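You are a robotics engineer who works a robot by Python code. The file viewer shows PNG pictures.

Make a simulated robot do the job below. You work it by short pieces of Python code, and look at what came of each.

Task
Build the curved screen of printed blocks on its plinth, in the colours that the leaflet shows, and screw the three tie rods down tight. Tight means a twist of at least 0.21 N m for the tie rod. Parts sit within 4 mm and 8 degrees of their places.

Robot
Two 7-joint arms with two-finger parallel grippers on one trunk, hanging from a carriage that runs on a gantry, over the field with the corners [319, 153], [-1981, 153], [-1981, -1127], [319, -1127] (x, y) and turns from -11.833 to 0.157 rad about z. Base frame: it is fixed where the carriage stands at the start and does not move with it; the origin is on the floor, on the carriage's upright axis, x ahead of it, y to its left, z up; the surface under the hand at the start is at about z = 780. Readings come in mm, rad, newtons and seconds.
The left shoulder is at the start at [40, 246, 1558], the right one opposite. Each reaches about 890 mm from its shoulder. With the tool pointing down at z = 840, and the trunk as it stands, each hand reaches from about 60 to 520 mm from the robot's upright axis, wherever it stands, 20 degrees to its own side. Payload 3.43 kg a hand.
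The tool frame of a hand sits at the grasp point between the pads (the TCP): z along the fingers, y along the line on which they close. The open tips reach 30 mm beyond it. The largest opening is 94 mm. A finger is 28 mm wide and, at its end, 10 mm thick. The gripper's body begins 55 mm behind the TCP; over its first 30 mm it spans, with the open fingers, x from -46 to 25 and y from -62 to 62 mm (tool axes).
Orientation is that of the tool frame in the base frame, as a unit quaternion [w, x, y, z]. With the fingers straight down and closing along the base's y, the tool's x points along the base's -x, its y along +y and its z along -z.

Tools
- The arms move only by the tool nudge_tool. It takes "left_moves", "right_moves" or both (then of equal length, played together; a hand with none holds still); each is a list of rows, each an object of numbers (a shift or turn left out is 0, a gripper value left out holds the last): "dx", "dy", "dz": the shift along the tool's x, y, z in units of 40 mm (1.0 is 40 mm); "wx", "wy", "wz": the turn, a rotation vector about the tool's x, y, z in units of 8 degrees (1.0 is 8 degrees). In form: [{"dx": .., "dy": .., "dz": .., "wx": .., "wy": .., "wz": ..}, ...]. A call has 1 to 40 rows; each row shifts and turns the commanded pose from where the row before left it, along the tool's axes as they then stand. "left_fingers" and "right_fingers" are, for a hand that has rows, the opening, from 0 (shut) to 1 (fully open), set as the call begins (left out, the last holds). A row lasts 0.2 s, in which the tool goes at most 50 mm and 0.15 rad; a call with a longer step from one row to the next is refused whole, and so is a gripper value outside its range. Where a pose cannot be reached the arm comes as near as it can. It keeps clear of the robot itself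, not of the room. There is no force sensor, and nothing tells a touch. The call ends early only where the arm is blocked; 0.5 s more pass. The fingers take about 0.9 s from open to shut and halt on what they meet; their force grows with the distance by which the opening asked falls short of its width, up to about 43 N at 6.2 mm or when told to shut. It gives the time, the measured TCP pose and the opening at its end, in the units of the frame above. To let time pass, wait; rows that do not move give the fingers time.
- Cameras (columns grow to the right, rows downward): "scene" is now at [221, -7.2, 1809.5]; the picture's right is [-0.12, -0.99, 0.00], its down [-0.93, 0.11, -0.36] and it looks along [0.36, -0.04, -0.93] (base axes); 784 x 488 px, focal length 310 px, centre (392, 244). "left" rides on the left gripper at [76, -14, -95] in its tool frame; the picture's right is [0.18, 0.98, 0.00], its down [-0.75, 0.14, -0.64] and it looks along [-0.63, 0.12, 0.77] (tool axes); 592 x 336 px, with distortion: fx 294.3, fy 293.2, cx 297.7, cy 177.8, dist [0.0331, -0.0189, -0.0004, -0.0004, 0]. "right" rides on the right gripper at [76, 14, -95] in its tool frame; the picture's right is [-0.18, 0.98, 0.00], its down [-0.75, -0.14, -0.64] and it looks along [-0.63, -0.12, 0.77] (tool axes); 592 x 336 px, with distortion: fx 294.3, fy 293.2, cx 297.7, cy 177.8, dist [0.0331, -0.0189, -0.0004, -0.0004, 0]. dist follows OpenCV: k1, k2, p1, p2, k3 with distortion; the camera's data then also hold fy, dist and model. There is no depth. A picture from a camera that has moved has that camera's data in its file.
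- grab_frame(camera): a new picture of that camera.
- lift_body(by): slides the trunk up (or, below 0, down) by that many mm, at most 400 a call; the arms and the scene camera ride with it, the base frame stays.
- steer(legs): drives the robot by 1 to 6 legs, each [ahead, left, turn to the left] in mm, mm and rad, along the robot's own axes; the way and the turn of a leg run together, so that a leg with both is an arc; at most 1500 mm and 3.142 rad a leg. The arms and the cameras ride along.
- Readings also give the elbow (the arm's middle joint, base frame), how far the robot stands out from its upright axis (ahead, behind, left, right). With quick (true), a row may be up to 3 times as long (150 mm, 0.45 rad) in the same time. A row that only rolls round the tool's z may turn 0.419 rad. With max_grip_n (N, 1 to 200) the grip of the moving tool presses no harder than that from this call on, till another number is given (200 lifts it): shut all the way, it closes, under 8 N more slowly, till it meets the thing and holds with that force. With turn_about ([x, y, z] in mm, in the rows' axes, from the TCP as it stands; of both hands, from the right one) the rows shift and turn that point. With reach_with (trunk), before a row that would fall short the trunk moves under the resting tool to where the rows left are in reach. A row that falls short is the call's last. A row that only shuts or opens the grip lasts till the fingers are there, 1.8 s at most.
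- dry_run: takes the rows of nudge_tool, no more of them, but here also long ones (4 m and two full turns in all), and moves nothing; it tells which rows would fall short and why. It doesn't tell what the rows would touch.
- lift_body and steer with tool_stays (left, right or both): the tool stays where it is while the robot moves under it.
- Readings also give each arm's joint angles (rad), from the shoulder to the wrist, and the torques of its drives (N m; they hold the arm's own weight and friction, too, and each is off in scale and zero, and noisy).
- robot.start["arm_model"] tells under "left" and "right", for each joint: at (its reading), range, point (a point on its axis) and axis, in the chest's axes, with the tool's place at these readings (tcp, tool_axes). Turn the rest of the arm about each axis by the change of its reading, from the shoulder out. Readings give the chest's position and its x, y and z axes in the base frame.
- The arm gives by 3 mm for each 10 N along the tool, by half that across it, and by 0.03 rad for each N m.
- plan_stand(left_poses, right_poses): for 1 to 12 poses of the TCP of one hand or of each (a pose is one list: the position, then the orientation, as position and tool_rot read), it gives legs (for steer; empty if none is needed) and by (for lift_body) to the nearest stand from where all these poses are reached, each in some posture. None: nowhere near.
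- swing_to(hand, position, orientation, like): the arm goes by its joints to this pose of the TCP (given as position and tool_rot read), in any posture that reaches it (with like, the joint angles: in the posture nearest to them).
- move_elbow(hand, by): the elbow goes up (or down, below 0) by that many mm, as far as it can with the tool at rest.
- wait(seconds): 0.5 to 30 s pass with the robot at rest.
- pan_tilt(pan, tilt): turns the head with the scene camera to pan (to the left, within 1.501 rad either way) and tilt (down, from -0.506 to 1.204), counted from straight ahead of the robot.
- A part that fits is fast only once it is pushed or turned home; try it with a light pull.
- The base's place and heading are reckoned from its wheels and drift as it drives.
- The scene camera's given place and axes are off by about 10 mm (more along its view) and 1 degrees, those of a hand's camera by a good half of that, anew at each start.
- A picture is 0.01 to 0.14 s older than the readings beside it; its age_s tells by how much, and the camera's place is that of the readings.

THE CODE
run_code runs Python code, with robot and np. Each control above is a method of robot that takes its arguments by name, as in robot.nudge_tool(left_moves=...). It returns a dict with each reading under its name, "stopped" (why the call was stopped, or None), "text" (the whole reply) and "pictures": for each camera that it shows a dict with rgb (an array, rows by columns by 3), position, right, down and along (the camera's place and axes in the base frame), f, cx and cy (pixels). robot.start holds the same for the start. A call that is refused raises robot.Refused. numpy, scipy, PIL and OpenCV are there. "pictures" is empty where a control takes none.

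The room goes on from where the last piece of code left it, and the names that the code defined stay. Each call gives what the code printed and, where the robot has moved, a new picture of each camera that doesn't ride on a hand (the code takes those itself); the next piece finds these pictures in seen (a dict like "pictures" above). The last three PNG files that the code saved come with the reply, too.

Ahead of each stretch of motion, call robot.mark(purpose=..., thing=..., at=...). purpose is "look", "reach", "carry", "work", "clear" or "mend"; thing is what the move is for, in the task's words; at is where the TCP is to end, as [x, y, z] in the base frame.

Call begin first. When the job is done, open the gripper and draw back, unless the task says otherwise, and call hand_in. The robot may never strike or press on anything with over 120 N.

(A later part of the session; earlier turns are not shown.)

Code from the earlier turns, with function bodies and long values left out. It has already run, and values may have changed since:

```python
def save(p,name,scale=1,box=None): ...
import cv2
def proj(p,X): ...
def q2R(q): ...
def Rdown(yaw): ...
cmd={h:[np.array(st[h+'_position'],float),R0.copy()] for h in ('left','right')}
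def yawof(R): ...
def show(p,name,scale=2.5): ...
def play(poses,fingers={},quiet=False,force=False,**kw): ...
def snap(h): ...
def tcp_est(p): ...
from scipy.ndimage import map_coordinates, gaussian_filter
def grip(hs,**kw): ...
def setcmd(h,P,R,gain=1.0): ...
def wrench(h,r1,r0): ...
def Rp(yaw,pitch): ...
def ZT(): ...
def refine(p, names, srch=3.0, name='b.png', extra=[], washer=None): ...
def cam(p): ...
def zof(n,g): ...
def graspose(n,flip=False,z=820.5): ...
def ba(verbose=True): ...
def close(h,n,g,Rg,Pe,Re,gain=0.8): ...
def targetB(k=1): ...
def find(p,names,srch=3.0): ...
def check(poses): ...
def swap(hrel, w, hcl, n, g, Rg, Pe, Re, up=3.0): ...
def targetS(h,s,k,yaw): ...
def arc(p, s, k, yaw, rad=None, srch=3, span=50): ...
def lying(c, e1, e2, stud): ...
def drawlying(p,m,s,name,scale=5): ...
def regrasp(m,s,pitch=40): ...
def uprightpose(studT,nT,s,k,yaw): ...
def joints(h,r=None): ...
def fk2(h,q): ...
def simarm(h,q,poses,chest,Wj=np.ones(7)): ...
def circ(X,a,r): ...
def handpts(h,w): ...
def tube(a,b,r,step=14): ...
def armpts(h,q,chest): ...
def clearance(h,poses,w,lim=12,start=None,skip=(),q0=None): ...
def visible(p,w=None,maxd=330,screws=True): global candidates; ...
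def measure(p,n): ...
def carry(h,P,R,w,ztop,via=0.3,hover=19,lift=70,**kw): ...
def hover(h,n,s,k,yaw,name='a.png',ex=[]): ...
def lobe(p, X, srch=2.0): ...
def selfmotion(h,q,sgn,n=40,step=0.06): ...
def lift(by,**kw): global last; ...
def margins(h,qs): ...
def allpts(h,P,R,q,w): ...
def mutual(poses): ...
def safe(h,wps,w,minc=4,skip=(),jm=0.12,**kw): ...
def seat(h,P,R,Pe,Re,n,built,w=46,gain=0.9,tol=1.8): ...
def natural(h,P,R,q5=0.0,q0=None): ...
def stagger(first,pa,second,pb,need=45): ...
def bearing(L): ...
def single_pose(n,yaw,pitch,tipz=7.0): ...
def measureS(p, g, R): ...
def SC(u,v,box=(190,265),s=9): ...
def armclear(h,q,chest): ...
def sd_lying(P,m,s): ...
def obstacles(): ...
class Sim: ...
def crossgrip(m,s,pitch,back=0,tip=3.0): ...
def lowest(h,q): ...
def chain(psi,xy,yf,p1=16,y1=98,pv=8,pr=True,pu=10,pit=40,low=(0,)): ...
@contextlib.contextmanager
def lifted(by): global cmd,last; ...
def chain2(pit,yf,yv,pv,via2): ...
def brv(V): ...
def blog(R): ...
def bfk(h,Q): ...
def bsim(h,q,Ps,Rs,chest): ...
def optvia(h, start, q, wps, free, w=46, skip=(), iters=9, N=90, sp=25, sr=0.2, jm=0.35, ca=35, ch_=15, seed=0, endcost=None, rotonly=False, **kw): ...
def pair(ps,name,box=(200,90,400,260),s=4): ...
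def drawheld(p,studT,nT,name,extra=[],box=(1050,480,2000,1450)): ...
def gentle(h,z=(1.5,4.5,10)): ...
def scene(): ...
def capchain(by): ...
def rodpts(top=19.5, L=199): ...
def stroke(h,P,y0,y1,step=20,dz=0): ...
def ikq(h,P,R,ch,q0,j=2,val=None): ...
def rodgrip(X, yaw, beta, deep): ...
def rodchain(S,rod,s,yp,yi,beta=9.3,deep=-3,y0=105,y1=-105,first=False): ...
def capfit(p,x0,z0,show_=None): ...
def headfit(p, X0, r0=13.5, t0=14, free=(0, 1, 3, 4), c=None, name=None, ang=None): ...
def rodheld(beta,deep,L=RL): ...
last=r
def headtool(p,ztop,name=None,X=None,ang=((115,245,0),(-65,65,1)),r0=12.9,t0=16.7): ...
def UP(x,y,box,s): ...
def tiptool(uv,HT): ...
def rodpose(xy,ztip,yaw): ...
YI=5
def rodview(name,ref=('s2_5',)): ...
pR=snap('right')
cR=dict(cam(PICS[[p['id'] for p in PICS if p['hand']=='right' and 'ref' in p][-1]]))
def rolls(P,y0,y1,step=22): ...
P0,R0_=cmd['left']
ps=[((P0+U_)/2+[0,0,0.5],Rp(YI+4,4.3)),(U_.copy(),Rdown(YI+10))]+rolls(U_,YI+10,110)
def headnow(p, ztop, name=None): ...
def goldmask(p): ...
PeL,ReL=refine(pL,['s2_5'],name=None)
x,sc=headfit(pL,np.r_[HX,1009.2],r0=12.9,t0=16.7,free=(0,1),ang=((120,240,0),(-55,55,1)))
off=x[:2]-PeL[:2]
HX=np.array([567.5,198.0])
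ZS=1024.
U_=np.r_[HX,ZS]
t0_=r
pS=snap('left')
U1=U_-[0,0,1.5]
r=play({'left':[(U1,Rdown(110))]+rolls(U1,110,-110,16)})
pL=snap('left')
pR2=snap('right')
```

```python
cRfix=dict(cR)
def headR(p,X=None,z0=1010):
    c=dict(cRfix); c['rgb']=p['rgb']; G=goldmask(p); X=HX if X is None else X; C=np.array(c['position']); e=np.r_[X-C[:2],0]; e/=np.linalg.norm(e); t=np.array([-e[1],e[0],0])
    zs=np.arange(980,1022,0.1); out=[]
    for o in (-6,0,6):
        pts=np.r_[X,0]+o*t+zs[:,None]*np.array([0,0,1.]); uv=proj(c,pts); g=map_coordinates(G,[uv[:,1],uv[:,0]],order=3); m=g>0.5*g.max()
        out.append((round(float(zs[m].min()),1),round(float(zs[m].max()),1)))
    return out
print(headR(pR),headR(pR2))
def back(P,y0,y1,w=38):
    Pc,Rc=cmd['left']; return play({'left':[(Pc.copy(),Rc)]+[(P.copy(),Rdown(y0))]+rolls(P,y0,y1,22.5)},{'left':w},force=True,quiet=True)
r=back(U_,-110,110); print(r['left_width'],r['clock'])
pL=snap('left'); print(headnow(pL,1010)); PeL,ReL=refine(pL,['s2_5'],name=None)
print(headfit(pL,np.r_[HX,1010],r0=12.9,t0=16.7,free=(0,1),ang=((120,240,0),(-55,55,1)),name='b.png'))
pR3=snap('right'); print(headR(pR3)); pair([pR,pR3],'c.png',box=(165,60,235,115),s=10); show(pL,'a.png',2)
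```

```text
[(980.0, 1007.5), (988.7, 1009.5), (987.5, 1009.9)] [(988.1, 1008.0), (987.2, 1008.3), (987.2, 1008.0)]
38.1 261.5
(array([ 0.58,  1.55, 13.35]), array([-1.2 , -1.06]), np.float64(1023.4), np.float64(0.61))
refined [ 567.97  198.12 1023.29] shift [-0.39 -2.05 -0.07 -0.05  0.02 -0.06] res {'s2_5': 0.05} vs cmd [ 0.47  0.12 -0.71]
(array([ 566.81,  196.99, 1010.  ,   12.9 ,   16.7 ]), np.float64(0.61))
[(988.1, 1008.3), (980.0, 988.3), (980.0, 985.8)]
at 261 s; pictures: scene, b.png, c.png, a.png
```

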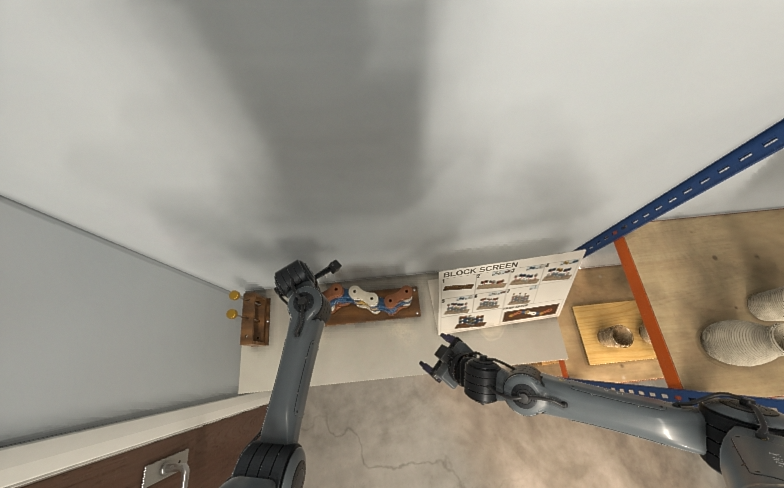

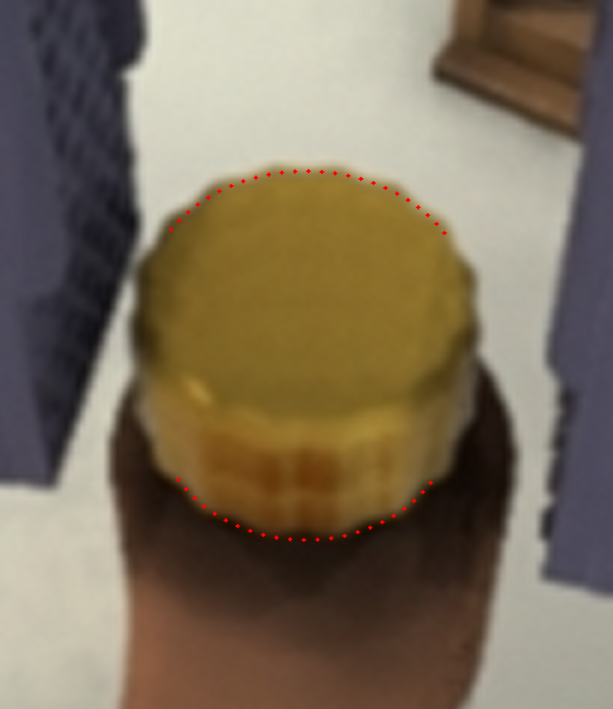

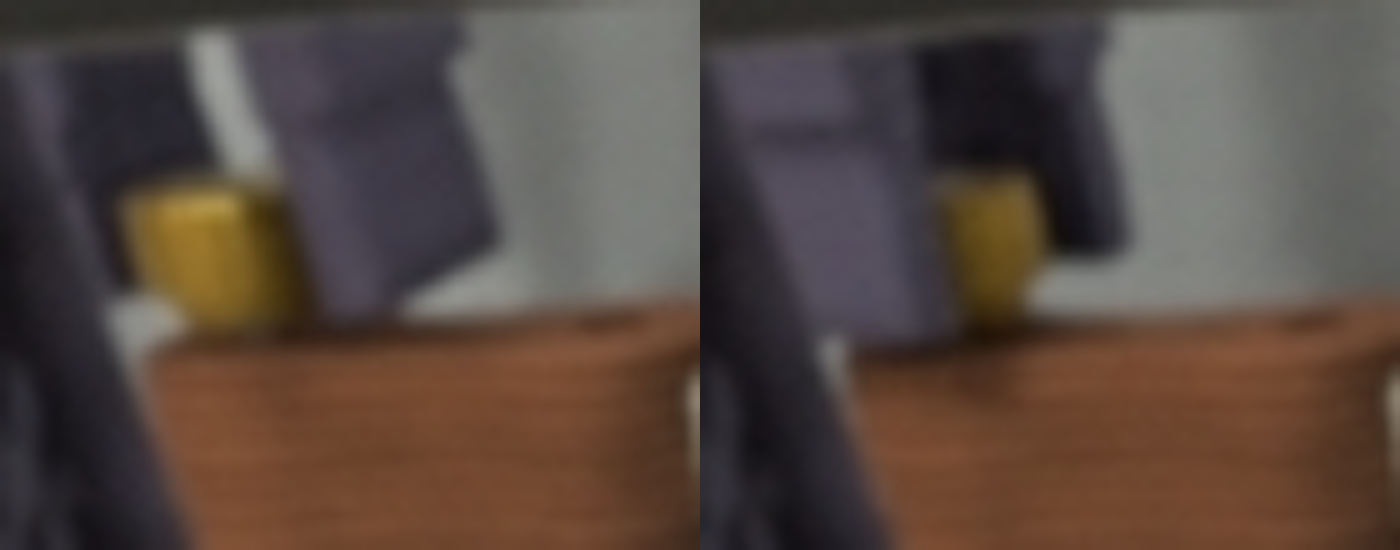

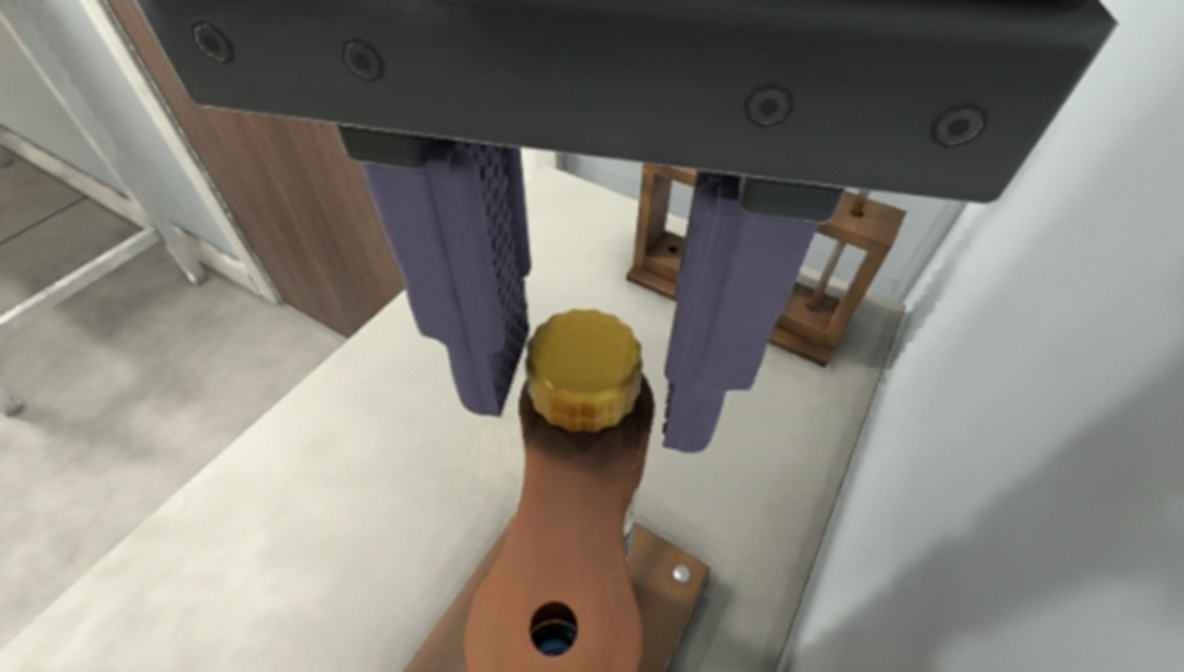

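```python
def screw(P,y0,y1,push,N=20,step=16):
    r=play({'left':[(P.copy(),Rdown(y0))]*2},{'left':0},force=True,quiet=True,max_grip_n=N) if np.linalg.norm(P-cmd['left'][0])>0.05 else play({'left':[(P.copy(),Rdown(y0))]},{'left':0},force=True,quiet=True,max_grip_n=N)
    if r['left_width']>28.5: r=grip(['left'],quiet=True)
    p0=snap('left'); a=r; P1=P-[0,0,push]
    r=play({'left':[(P1,Rdown(y0))]+rolls(P1,y0,y1,step)},force=True,quiet=True); p1=snap('left'); pr=snap('right')
    z0,z1=tcp_est(p0)[0][2],tcp_est(p1)[0][2]
    print('t',r['clock'],'w',a['left_width'],r['left_width'],'tcp z %.1f -> %.1f'%(z0,z1),'head in tool',headnow(p0,z0-13)[0],headnow(p1,z1-13)[0],'j7',a['left_joint torques'][6],r['left_joint torques'][6],'yaw %.1f'%yawof(q2R(r['left_tool_rot'])),r['stopped'])
    print('   torques',r['left_joint torques'],'q',r['left_joint angles'],'xy',(tcp_est(p1)[0]-P)[:2].round(1))
    return p0,p1,pr
cmd['left'][0]=cmd['left'][0]+0.8*np.r_[0.6,0.1,0]
p0,p1,pR4=screw(U_,110,-110,2.0); print(headR(pR4)); pair([pR2,pR4],'c.png',box=(165,60,235,115),s=10); pair([p0,p1],'a.png',box=(200,100,400,300),s=3.5)
```

```text
t 266.6 w 27.1 27.2 tcp z 1024.0 -> 1022.5 head in tool [ 1.12 -0.07 13.  ] [ 1.12 -0.07 13.  ] j7 -0.07 -0.12 yaw -109.7 None
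   torques [12.52, 4.19, 2.54, 6.32, 0.43, -0.4, -0.12] q [0.178, 0.251, -0.298, 1.33, -1.143, -1.251, -0.532] xy [-1.2 -0. ]
[(986.9, 1007.1), (987.0, 1007.8), (987.0, 1007.6)]
at 267 s; pictures: scene, c.png, a.png
```

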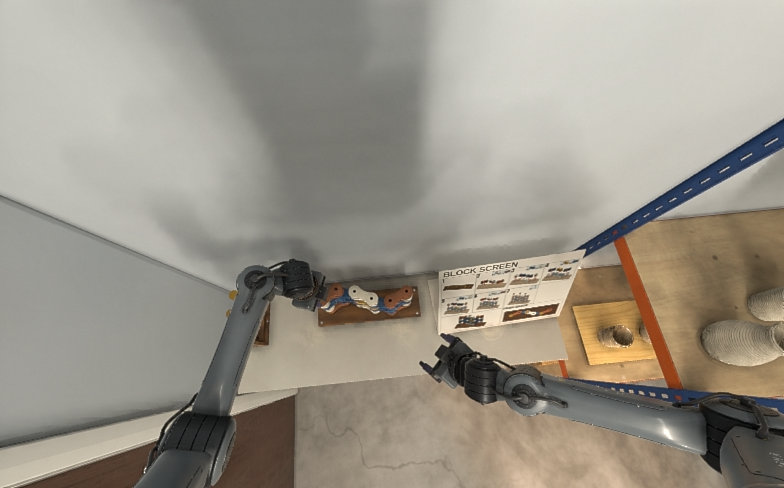

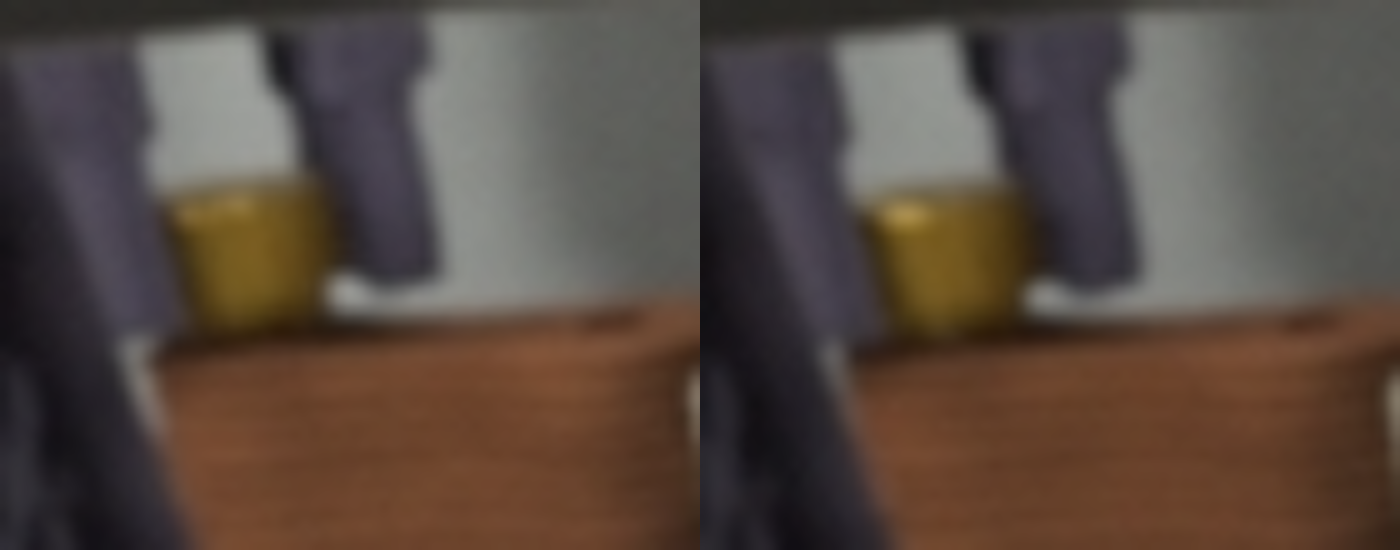

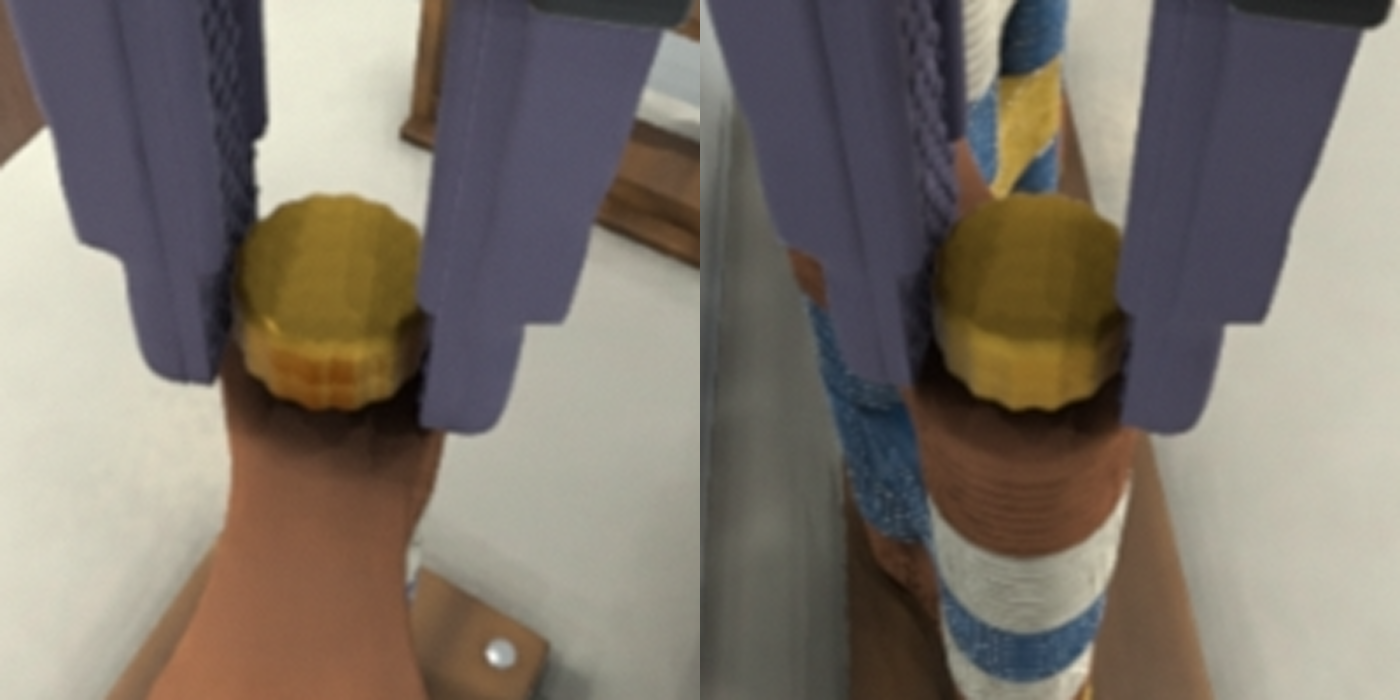

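```python
ps=rolls(U_,-110,120,22.5); print(clearance('left',ps,38,lim=30),margins('left',clearance.q).round(2)); q=clearance.q[-1]
ps=rolls(U_,120,-135,18); print(clearance('left',ps,27,lim=30,start=(U_,Rdown(120)),q0=q),margins('left',clearance.q).round(2))
assert margins('left',clearance.q).min()>0.24
U_=np.r_[HX,1023.2]
r=back(U_,-110,120)
p0,p1,pR5=screw(U_,120,-135,1.2,step=18); print(headR(pR5)); pair([pR4,pR5],'c.png',box=(165,60,235,115),s=10); pair([p0,p1],'a.png',box=(200,100,400,300),s=3.5)
```

```text
[(4.2, 'fingers', 'cL', 'row 0'), (19.1, 'camera', 'wall', 'row 11')] [1.12 0.31 2.33 1.03 0.37 0.55 1.42]
[(5.6, 'fingers', 'cL', 'row 0'), (23.5, 'camera', 'wall', 'row 15')] [1.12 0.32 2.12 1.03 0.26 0.55 1.5 ]
t 275.1 w 27.2 27.1 tcp z 1022.2 -> 1021.6 head in tool [ 0.86 -0.21 13.  ] [ 0.86 -0.28 13.  ] j7 -0.08 -0.08 yaw -134.6 None
   torques [12.49, 4.68, 3.34, 5.84, -0.3, -0.42, -0.08] q [0.248, 0.335, -0.454, 1.312, -1.197, -1.133, -0.799] xy [-1.6  0.1]
[(987.1, 1006.1), (985.8, 1007.0), (985.5, 1007.1)]
at 275 s; pictures: scene, c.png, a.png
```

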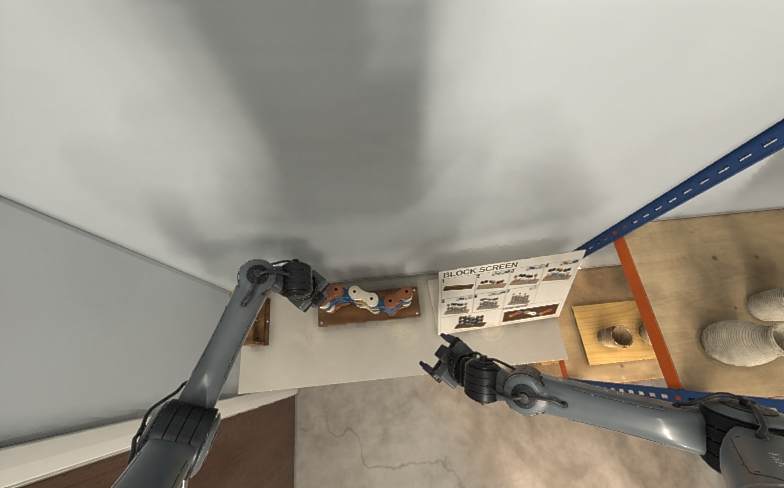

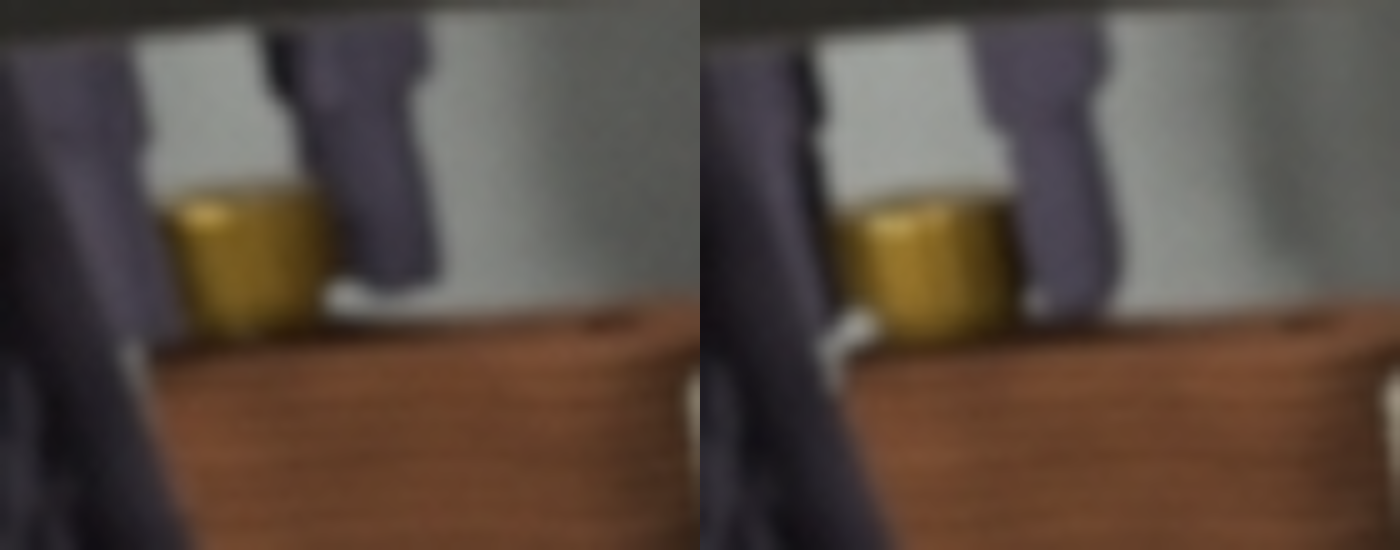

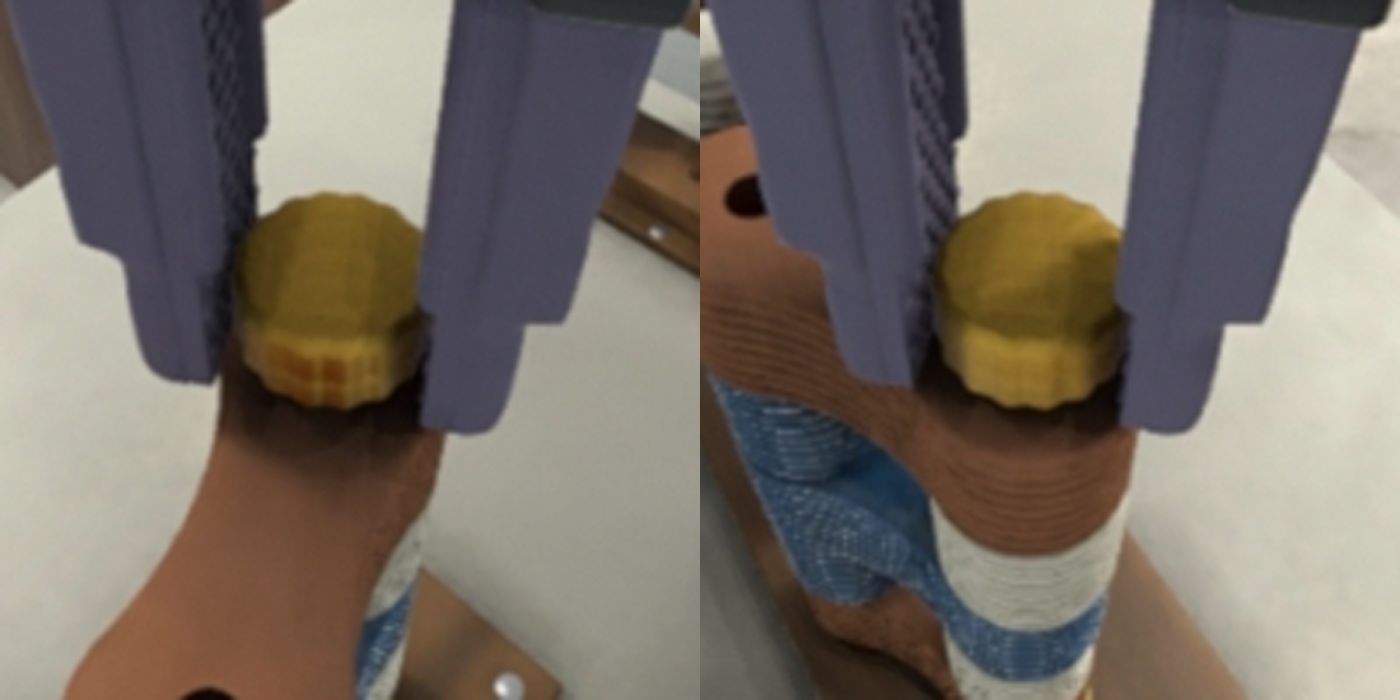

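```python
import inspect
print(U_,HX,cmd['left'][0],yawof(cmd['left'][1]),last['left_width'])
```

```text
[ 567.5  198.  1023.2] [567.5 198. ] [ 567.5  198.  1022. ] -135.0 27.1
at 275 s; pictures: none, as the robot has not moved
```

```python
robot.mark(purpose='work',thing='tie rod 1: screw down',at=U_.tolist())
back(U_,-135,120)
p0,p1,pR=screw(U_,120,-135,1.2,step=18)
print(headR(pR))
save(pR['rgb'],'a.png',2); save(np.ascontiguousarray(p1['rgb'][::-1,::-1]),'b.png',2)
```

```text
t 284.0 w 27.2 27.1 tcp z 1021.9 -> 1022.3 head in tool [ 1.41 -0.19 12.99] [ 1.45 -0.2  13.  ] j7 0.03 -0.06 yaw -134.7 None
   torques [13.18, 4.65, 4.16, 5.43, 0.37, -0.64, -0.06] q [0.255, 0.34, -0.464, 1.312, -1.201, -1.126, -0.787] xy [-1.5 -0. ]
[(986.6, 1005.8), (985.8, 1006.6), (985.8, 1006.6)]
at 284 s; pictures: scene, a.png, b.png
```

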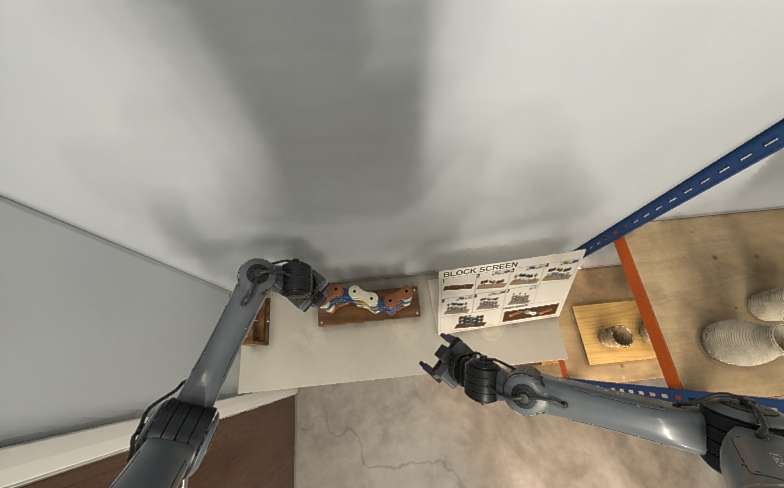

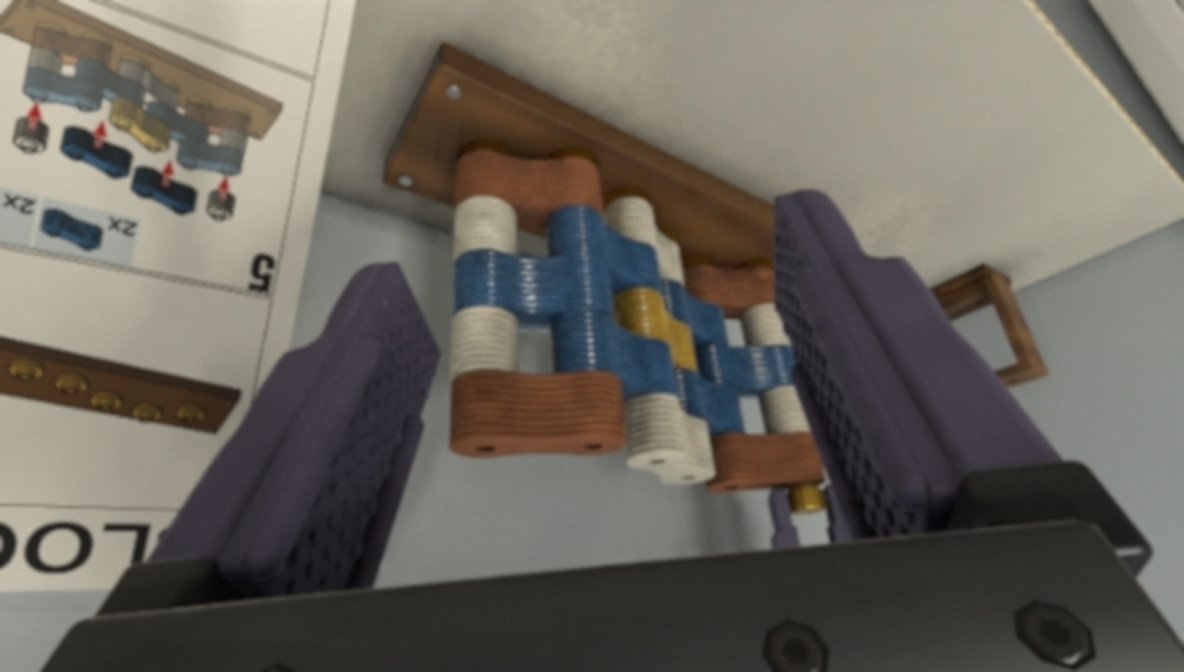

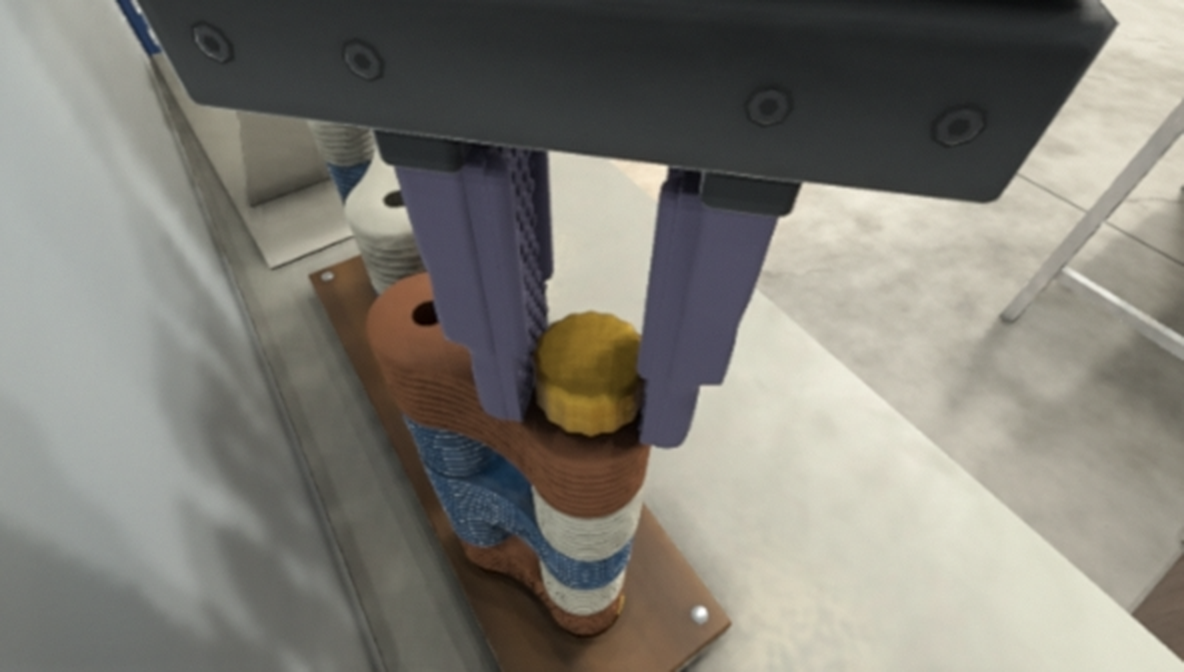

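```python
def cmp(p0,p1,pR,X=None):
    X=HX if X is None else X
    a=[cv2.resize(np.ascontiguousarray(p['rgb'][::-1,::-1][145:235,250:340]),None,fx=6,fy=6,interpolation=cv2.INTER_CUBIC) for p in (p0,p1)]
    c=dict(cRfix); uv=np.array([591,335])-proj(c,np.r_[X,998.])[0]; u,v=int(uv[0]),int(uv[1])
    a.append(cv2.resize(np.ascontiguousarray(pR['rgb'][::-1,::-1][v-22:v+23,u-22:u+23]),None,fx=12,fy=12,interpolation=cv2.INTER_CUBIC))
    save(np.hstack(a),'a.png')
cmp(p0,p1,pR)
```

```text
at 284 s; pictures: a.png
```

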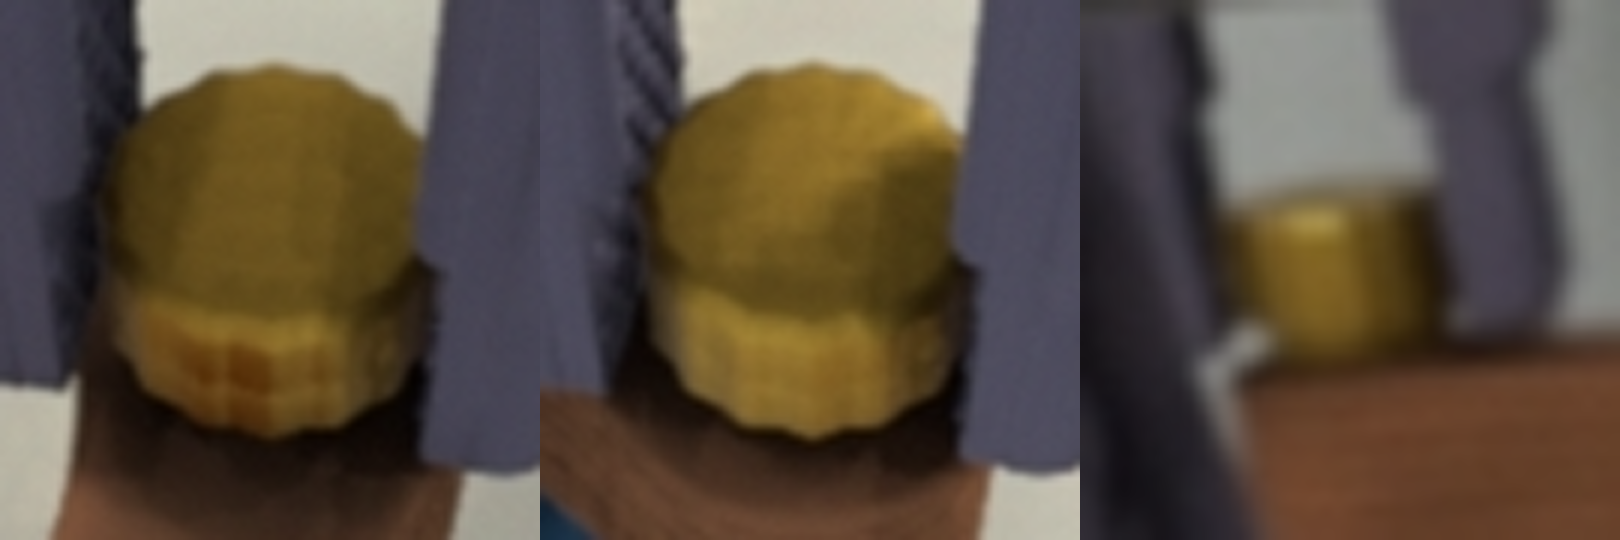

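```python
back(U_,-135,120)
p0,p1,pR=screw(U_,120,-135,1.2,step=18)
print(headR(pR)); cmp(p0,p1,pR)
```

```text
t 292.8 w 27.2 26.8 tcp z 1022.9 -> 1022.2 head in tool [ 1.43 -0.29 13.  ] [ 1.44 -0.29 13.  ] j7 -0.04 -0.11 yaw -134.6 None
   torques [13.72, 4.91, 3.6, 6.38, 0.01, -0.6, -0.11] q [0.26, 0.347, -0.478, 1.312, -1.201, -1.115, -0.775] xy [-1.3 -0. ]
[(986.1, 1005.0), (985.0, 1005.6), (984.1, 1005.9)]
at 293 s; pictures: scene, a.png
```

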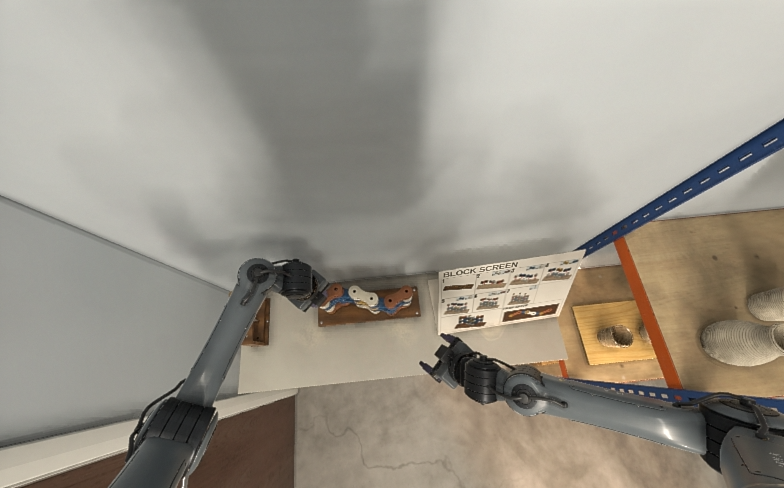

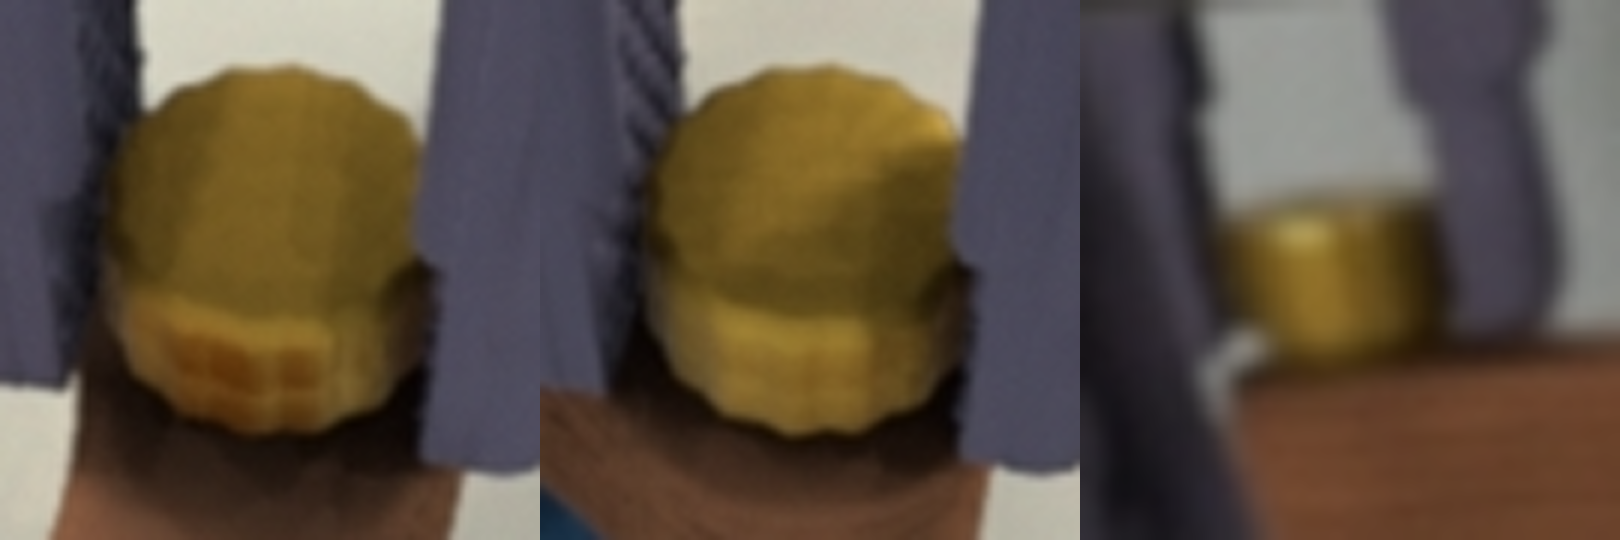

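```python
def screwf(P,ys,push,N=20,step=18,lim=0.3):
    y0=ys[0]
    r=play({'left':[(P.copy(),Rdown(y0))]},{'left':0},force=True,quiet=True,max_grip_n=N)
    if r['left_width']>28.5: r=grip(['left'],quiet=True)
    p0=snap('left'); P1=P-[0,0,push]; print('closed',r['left_width'],'j7',r['left_joint torques'][6]); ps=[p0]
    for i,(a,b) in enumerate(zip(ys[:-1],ys[1:])):
        r=play({'left':([(P1,Rdown(a))] if i==0 else [])+rolls(P1,a,b,step)},force=True,quiet=True); ps.append(snap('left'))
        print(' to',b,'t',r['clock'],'w',r['left_width'],'torques',r['left_joint torques'],'yaw %.1f'%yawof(q2R(r['left_tool_rot'])),'z %.1f'%tcp_est(ps[-1])[0][2],r['stopped'])
        if r['left_joint torques'][6]<-lim or r['stopped']: break
    return ps,snap('right')
def cmps(ps,pR,X=None):
    X=HX if X is None else X
    a=[cv2.resize(np.ascontiguousarray(p['rgb'][::-1,::-1][145:235,250:340]),None,fx=4,fy=4,interpolation=cv2.INTER_CUBIC) for p in ps]
    c=dict(cRfix); uv=np.array([591,335])-proj(c,np.r_[X,998.])[0]; u,v=int(uv[0]),int(uv[1])
    a.append(cv2.resize(np.ascontiguousarray(pR['rgb'][::-1,::-1][v-22:v+23,u-22:u+23]),None,fx=8,fy=8,interpolation=cv2.INTER_CUBIC))
    save(np.hstack(a),'a.png')
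back(U_,-135,120)
ps,pR=screwf(U_,[120,35,-50,-135],1.2)
print(headR(pR)); cmps(ps,pR)
```

```text
closed 27.3 j7 -0.01
 to 35 t 299.5 w 26.6 torques [9.59, 0.05, 0.01, 8.07, 0.05, -0.02, -0.15] yaw 35.5 z 1022.1 None
 to -50 t 301.3 w 26.6 torques [10.48, 2.08, 0.69, 7.67, 0.25, -0.4, -0.07] yaw -49.5 z 1021.5 None
 to -135 t 302.9 w 26.6 torques [13.61, 4.78, 3.63, 6.17, -0.19, -0.65, -0.23] yaw -134.5 z 1022.0 None
[(985.9, 1004.2), (984.9, 1005.1), (984.2, 1005.5)]
at 303 s; pictures: scene, a.png
```

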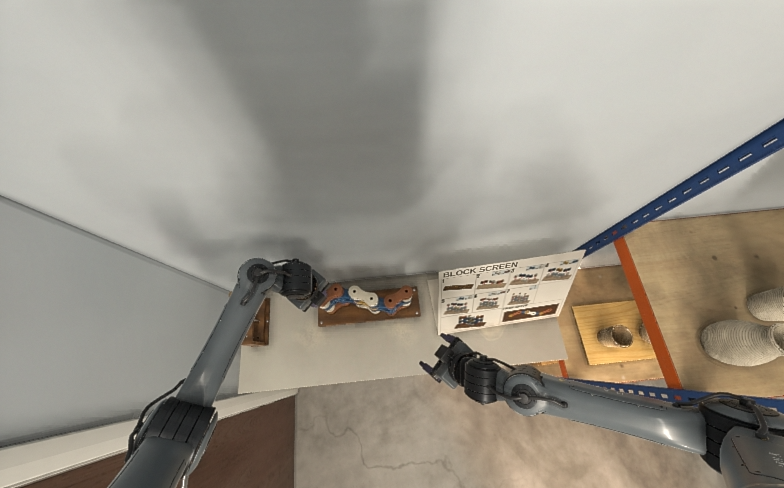

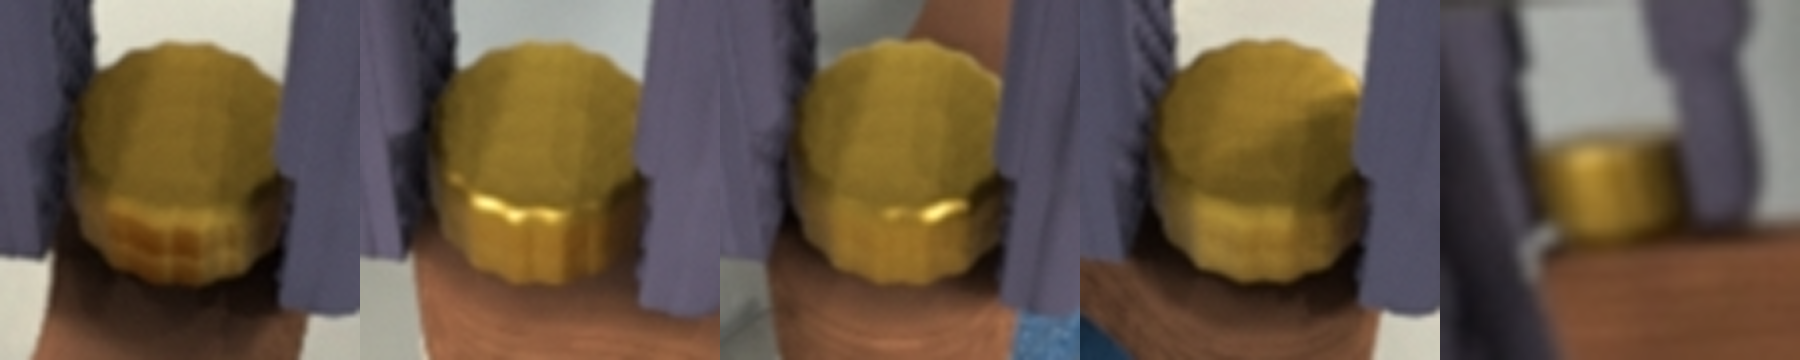

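```python
def tq(n=12):
    T=np.array([robot.grab_frame(camera='left')['left_joint torques'] for _ in range(n)]); return T.mean(0).round(3),T.std(0).round(3)
try: print(tq())
except Exception as e: print(e); print(robot.grab_frame(camera='left').keys())
```

```text
'left_joint torques'
dict_keys(['stopped', 'text', 'taken', 'pictures'])
at 303 s; pictures: none, as the robot has not moved
```

```python
for i in range(2):
    r=robot.wait(seconds=0.5); print(r['left_joint torques'],r['left_width'])
last=r
```

```text
[12.94, 4.82, 3.54, 6.72, 0.13, -0.52, -0.19] 26.6
[13.48, 3.59, 3.85, 5.78, -0.34, -0.71, -0.13] 26.6
at 304 s; pictures: scene
```

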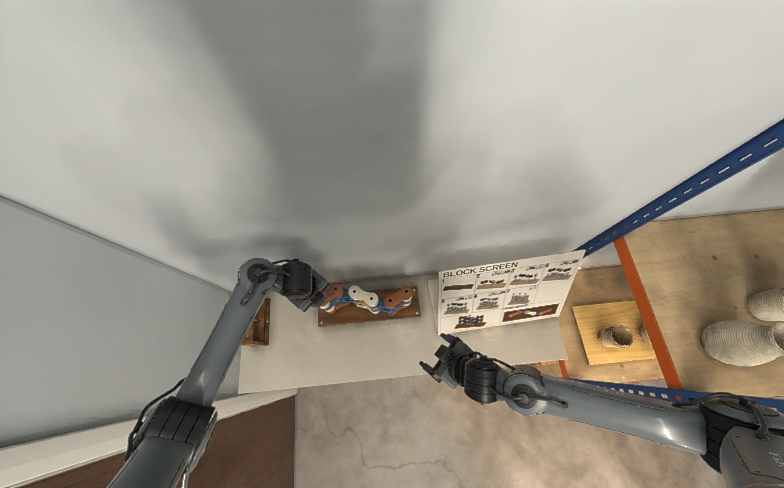

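```python
back(U_,-135,120)
ps,pR=screwf(U_,[120,60,0,-65,-135],1.2,lim=0.36)
print(headR(pR)); cmps(ps,pR)
```

```text
closed 26.9 j7 -0.11
 to 60 t 310.9 w 27.2 torques [9.32, -2.43, -2.29, 7.97, -0.31, -0.03, -0.18] yaw 60.8 z 1022.1 None
 to 0 t 312.3 w 27.3 torques [10.55, -0.73, -0.46, 8.05, -0.22, 0.3, -0.2] yaw 0.3 z 1021.2 None
 to -65 t 313.8 w 26.9 torques [11.13, 2.17, 1.63, 7.21, -0.1, -0.4, -0.23] yaw -64.4 z 1021.6 None
 to -135 t 315.2 w 27.3 torques [12.12, 3.15, 2.62, 6.09, -0.6, -0.11, -0.26] yaw -134.5 z 1021.3 None
[(985.5, 1003.8), (984.2, 1004.8), (983.9, 1004.8)]
at 315 s; pictures: scene
```

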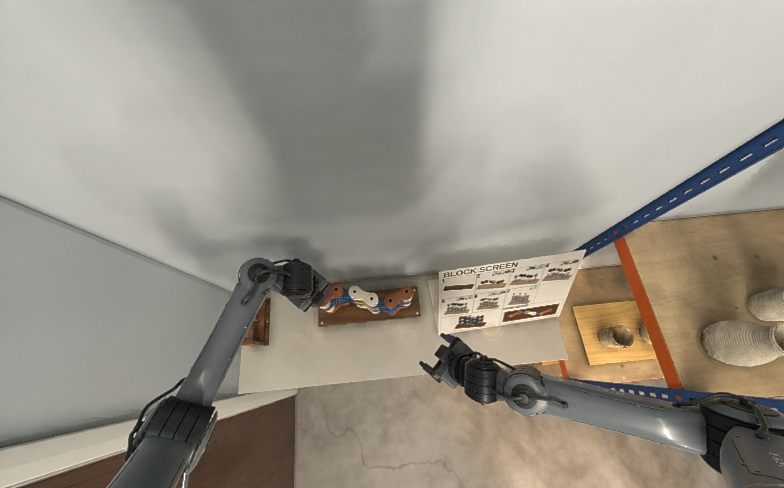

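```python
def cmps(ps,pR,X=None):
    X=HX if X is None else X
    a=[cv2.resize(np.ascontiguousarray(p['rgb'][::-1,::-1][145:235,250:340]),None,fx=5,fy=5,interpolation=cv2.INTER_CUBIC) for p in ps]
    c=dict(cRfix); uv=np.array([591,335])-proj(c,np.r_[X,998.])[0]; u,v=int(uv[0]),int(uv[1])
    a.append(cv2.resize(np.ascontiguousarray(pR['rgb'][::-1,::-1][v-22:v+23,u-22:u+23]),None,fx=10,fy=10,interpolation=cv2.INTER_CUBIC))
    while len(a)%3: a.append(0*a[0])
    save(np.vstack([np.hstack(a[i:i+3]) for i in range(0,len(a),3)]),'a.png')
cmps(ps,pR)
```

```text
at 315 s; pictures: a.png
```

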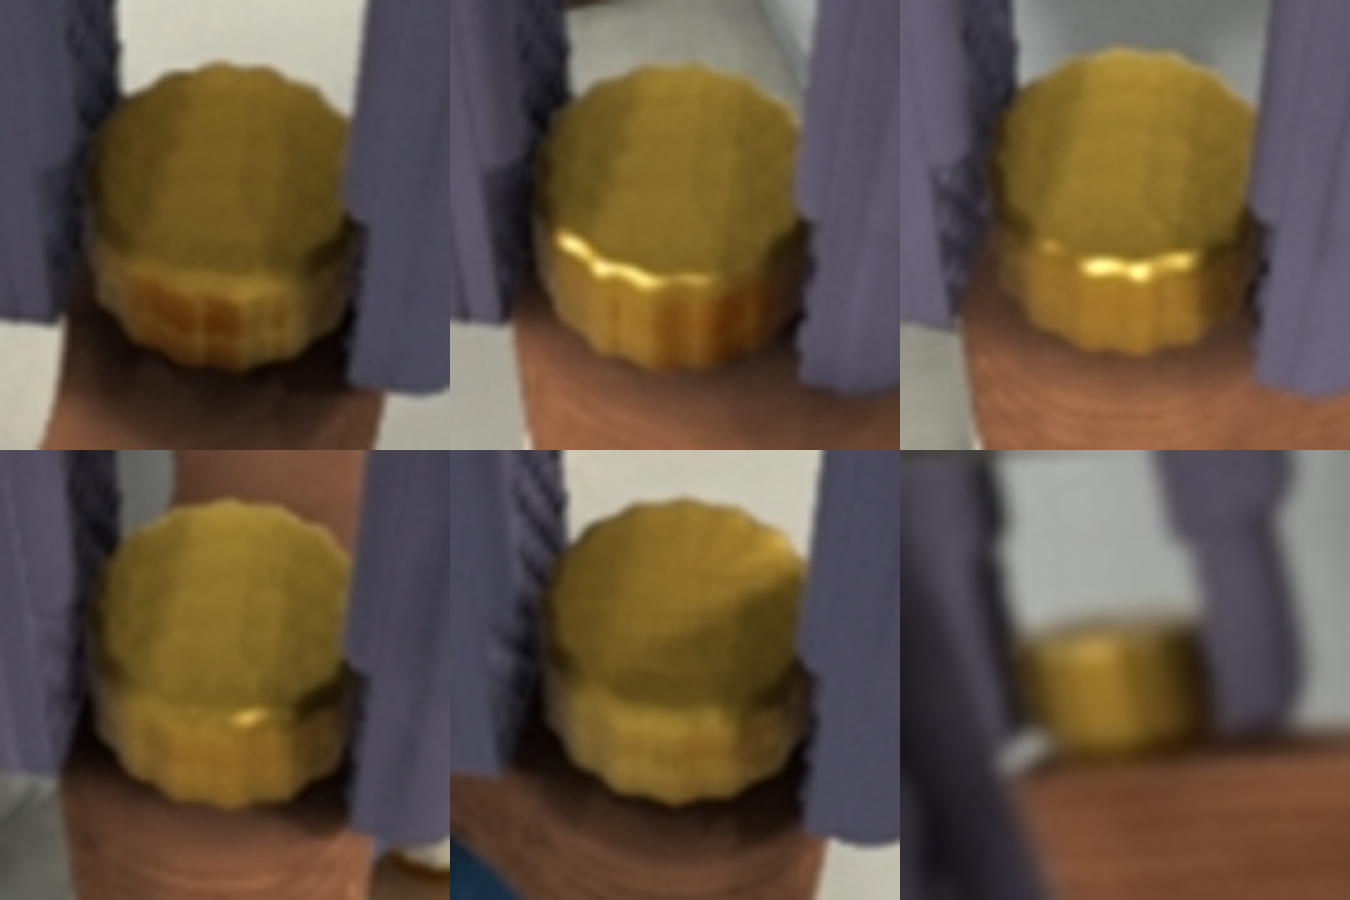

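```python
def knurl(p,ztop,X=None,Ns=(16,),verbose=False):
    X=HX if X is None else X
    x,sc=headfit(p,np.r_[X,ztop],r0=12.9,t0=16.7,free=(0,1),ang=((115,245,0),(-65,65,1)))
    c=cam(p); G=goldmask(p); C=np.array(c['position']); a0=np.arctan2(*(C-x[:3])[[1,0]]); out={}
    im=p['rgb'].astype(float); B=im[...,2]
    for nm,(lo,hi,z) in dict(far=(125,235,x[2]-0.3),near=(-55,55,x[2]-16.3)).items():
        t=a0+np.radians(np.arange(lo,hi,1.)); rr=np.arange(10.5,15.5,0.05)
        Pp=np.stack([x[0]+rr[None]*np.cos(t)[:,None],x[1]+rr[None]*np.sin(t)[:,None],np.full((len(t),len(rr)),z)],-1)
        uv=proj(c,Pp.reshape(-1,3)); ch=B if nm=='far' else im[...,1]
        g=map_coordinates(ch,[uv[:,1],uv[:,0]],order=3).reshape(len(t),len(rr))
        gi=gaussian_filter1d(g[:,:8].mean(1),3); go=gaussian_filter1d(g[:,-8:].mean(1),3)
        f=np.clip((g-go[:,None])/(gi-go)[:,None],0,1); rad=10.5+f.sum(1)*0.05
        tt=t-t.mean()
        for N in Ns:
            A=np.c_[np.cos(N*t),np.sin(N*t),np.vander(tt,4)]; s=np.linalg.lstsq(A,rad,rcond=None)[0]
            out[nm,N]=(round(float(np.hypot(*s[:2])),2),round(float(np.degrees(np.arctan2(s[1],s[0]))/N%(360/N)),1))
    return out
from scipy.ndimage import gaussian_filter1d
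print(knurl(ps[0],1005,Ns=range(12,22)))
for p in ps:
    y=yawof(tcp_est(p)[1]); k=knurl(p,1005); print(round(y,1),k,'rel',[round((v[1]-y)%22.5,1) for v in k.values()])
for p in (p0,p1):
    y=yawof(tcp_est(p)[1]); k=knurl(p,1006); print(round(y,1),k,'rel',[round((v[1]-y)%22.5,1) for v in k.values()])
```

```text
{('far', 12): (0.06, 6.1), ('far', 13): (0.1, 25.4), ('far', 14): (0.22, 8.5), ('far', 15): (0.28, 17.3), ('far', 16): (0.27, 2.1), ('far', 17): (0.17, 9.9), ('far', 18): (0.05, 16.6), ('far', 19): (0.03, 15.6), ('far', 20): (0.05, 3.7), ('far', 21): (0.03, 12.4), ('near', 12): (0.05, 23.6), ('near', 13): (0.15, 15.4), ('near', 14): (0.21, 10.1), ('near', 15): (0.2, 5.6), ('near', 16): (0.14, 1.4), ('near', 17): (0.04, 18.4), ('near', 18): (0.03, 5.5), ('near', 19): (0.05, 1.0), ('near', 20): (0.04, 13.8), ('near', 21): (0.06, 7.8)}
120.4 {('far', 16): (0.27, 2.1), ('near', 16): (0.14, 1.4)} rel [np.float64(16.7), np.float64(16.0)]
60.7 {('far', 16): (0.23, 17.2), ('near', 16): (0.35, 15.6)} rel [np.float64(1.5), np.float64(22.4)]
0.3 {('far', 16): (0.13, 17.1), ('near', 16): (0.25, 15.6)} rel [np.float64(16.8), np.float64(15.3)]
-64.5 {('far', 16): (0.2, 15.6), ('near', 16): (0.24, 15.1)} rel [np.float64(12.6), np.float64(12.1)]
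-134.5 {('far', 16): (0.21, 10.9), ('near', 16): (0.15, 6.9)} rel [np.float64(10.4), np.float64(6.4)]
120.1 {('far', 16): (0.22, 11.7), ('near', 16): (0.1, 11.5)} rel [np.float64(4.1), np.float64(3.9)]
-134.7 {('far', 16): (0.21, 5.8), ('near', 16): (0.2, 3.5)} rel [np.float64(5.5), np.float64(3.2)]
at 315 s; pictures: none, as the robot has not moved
```

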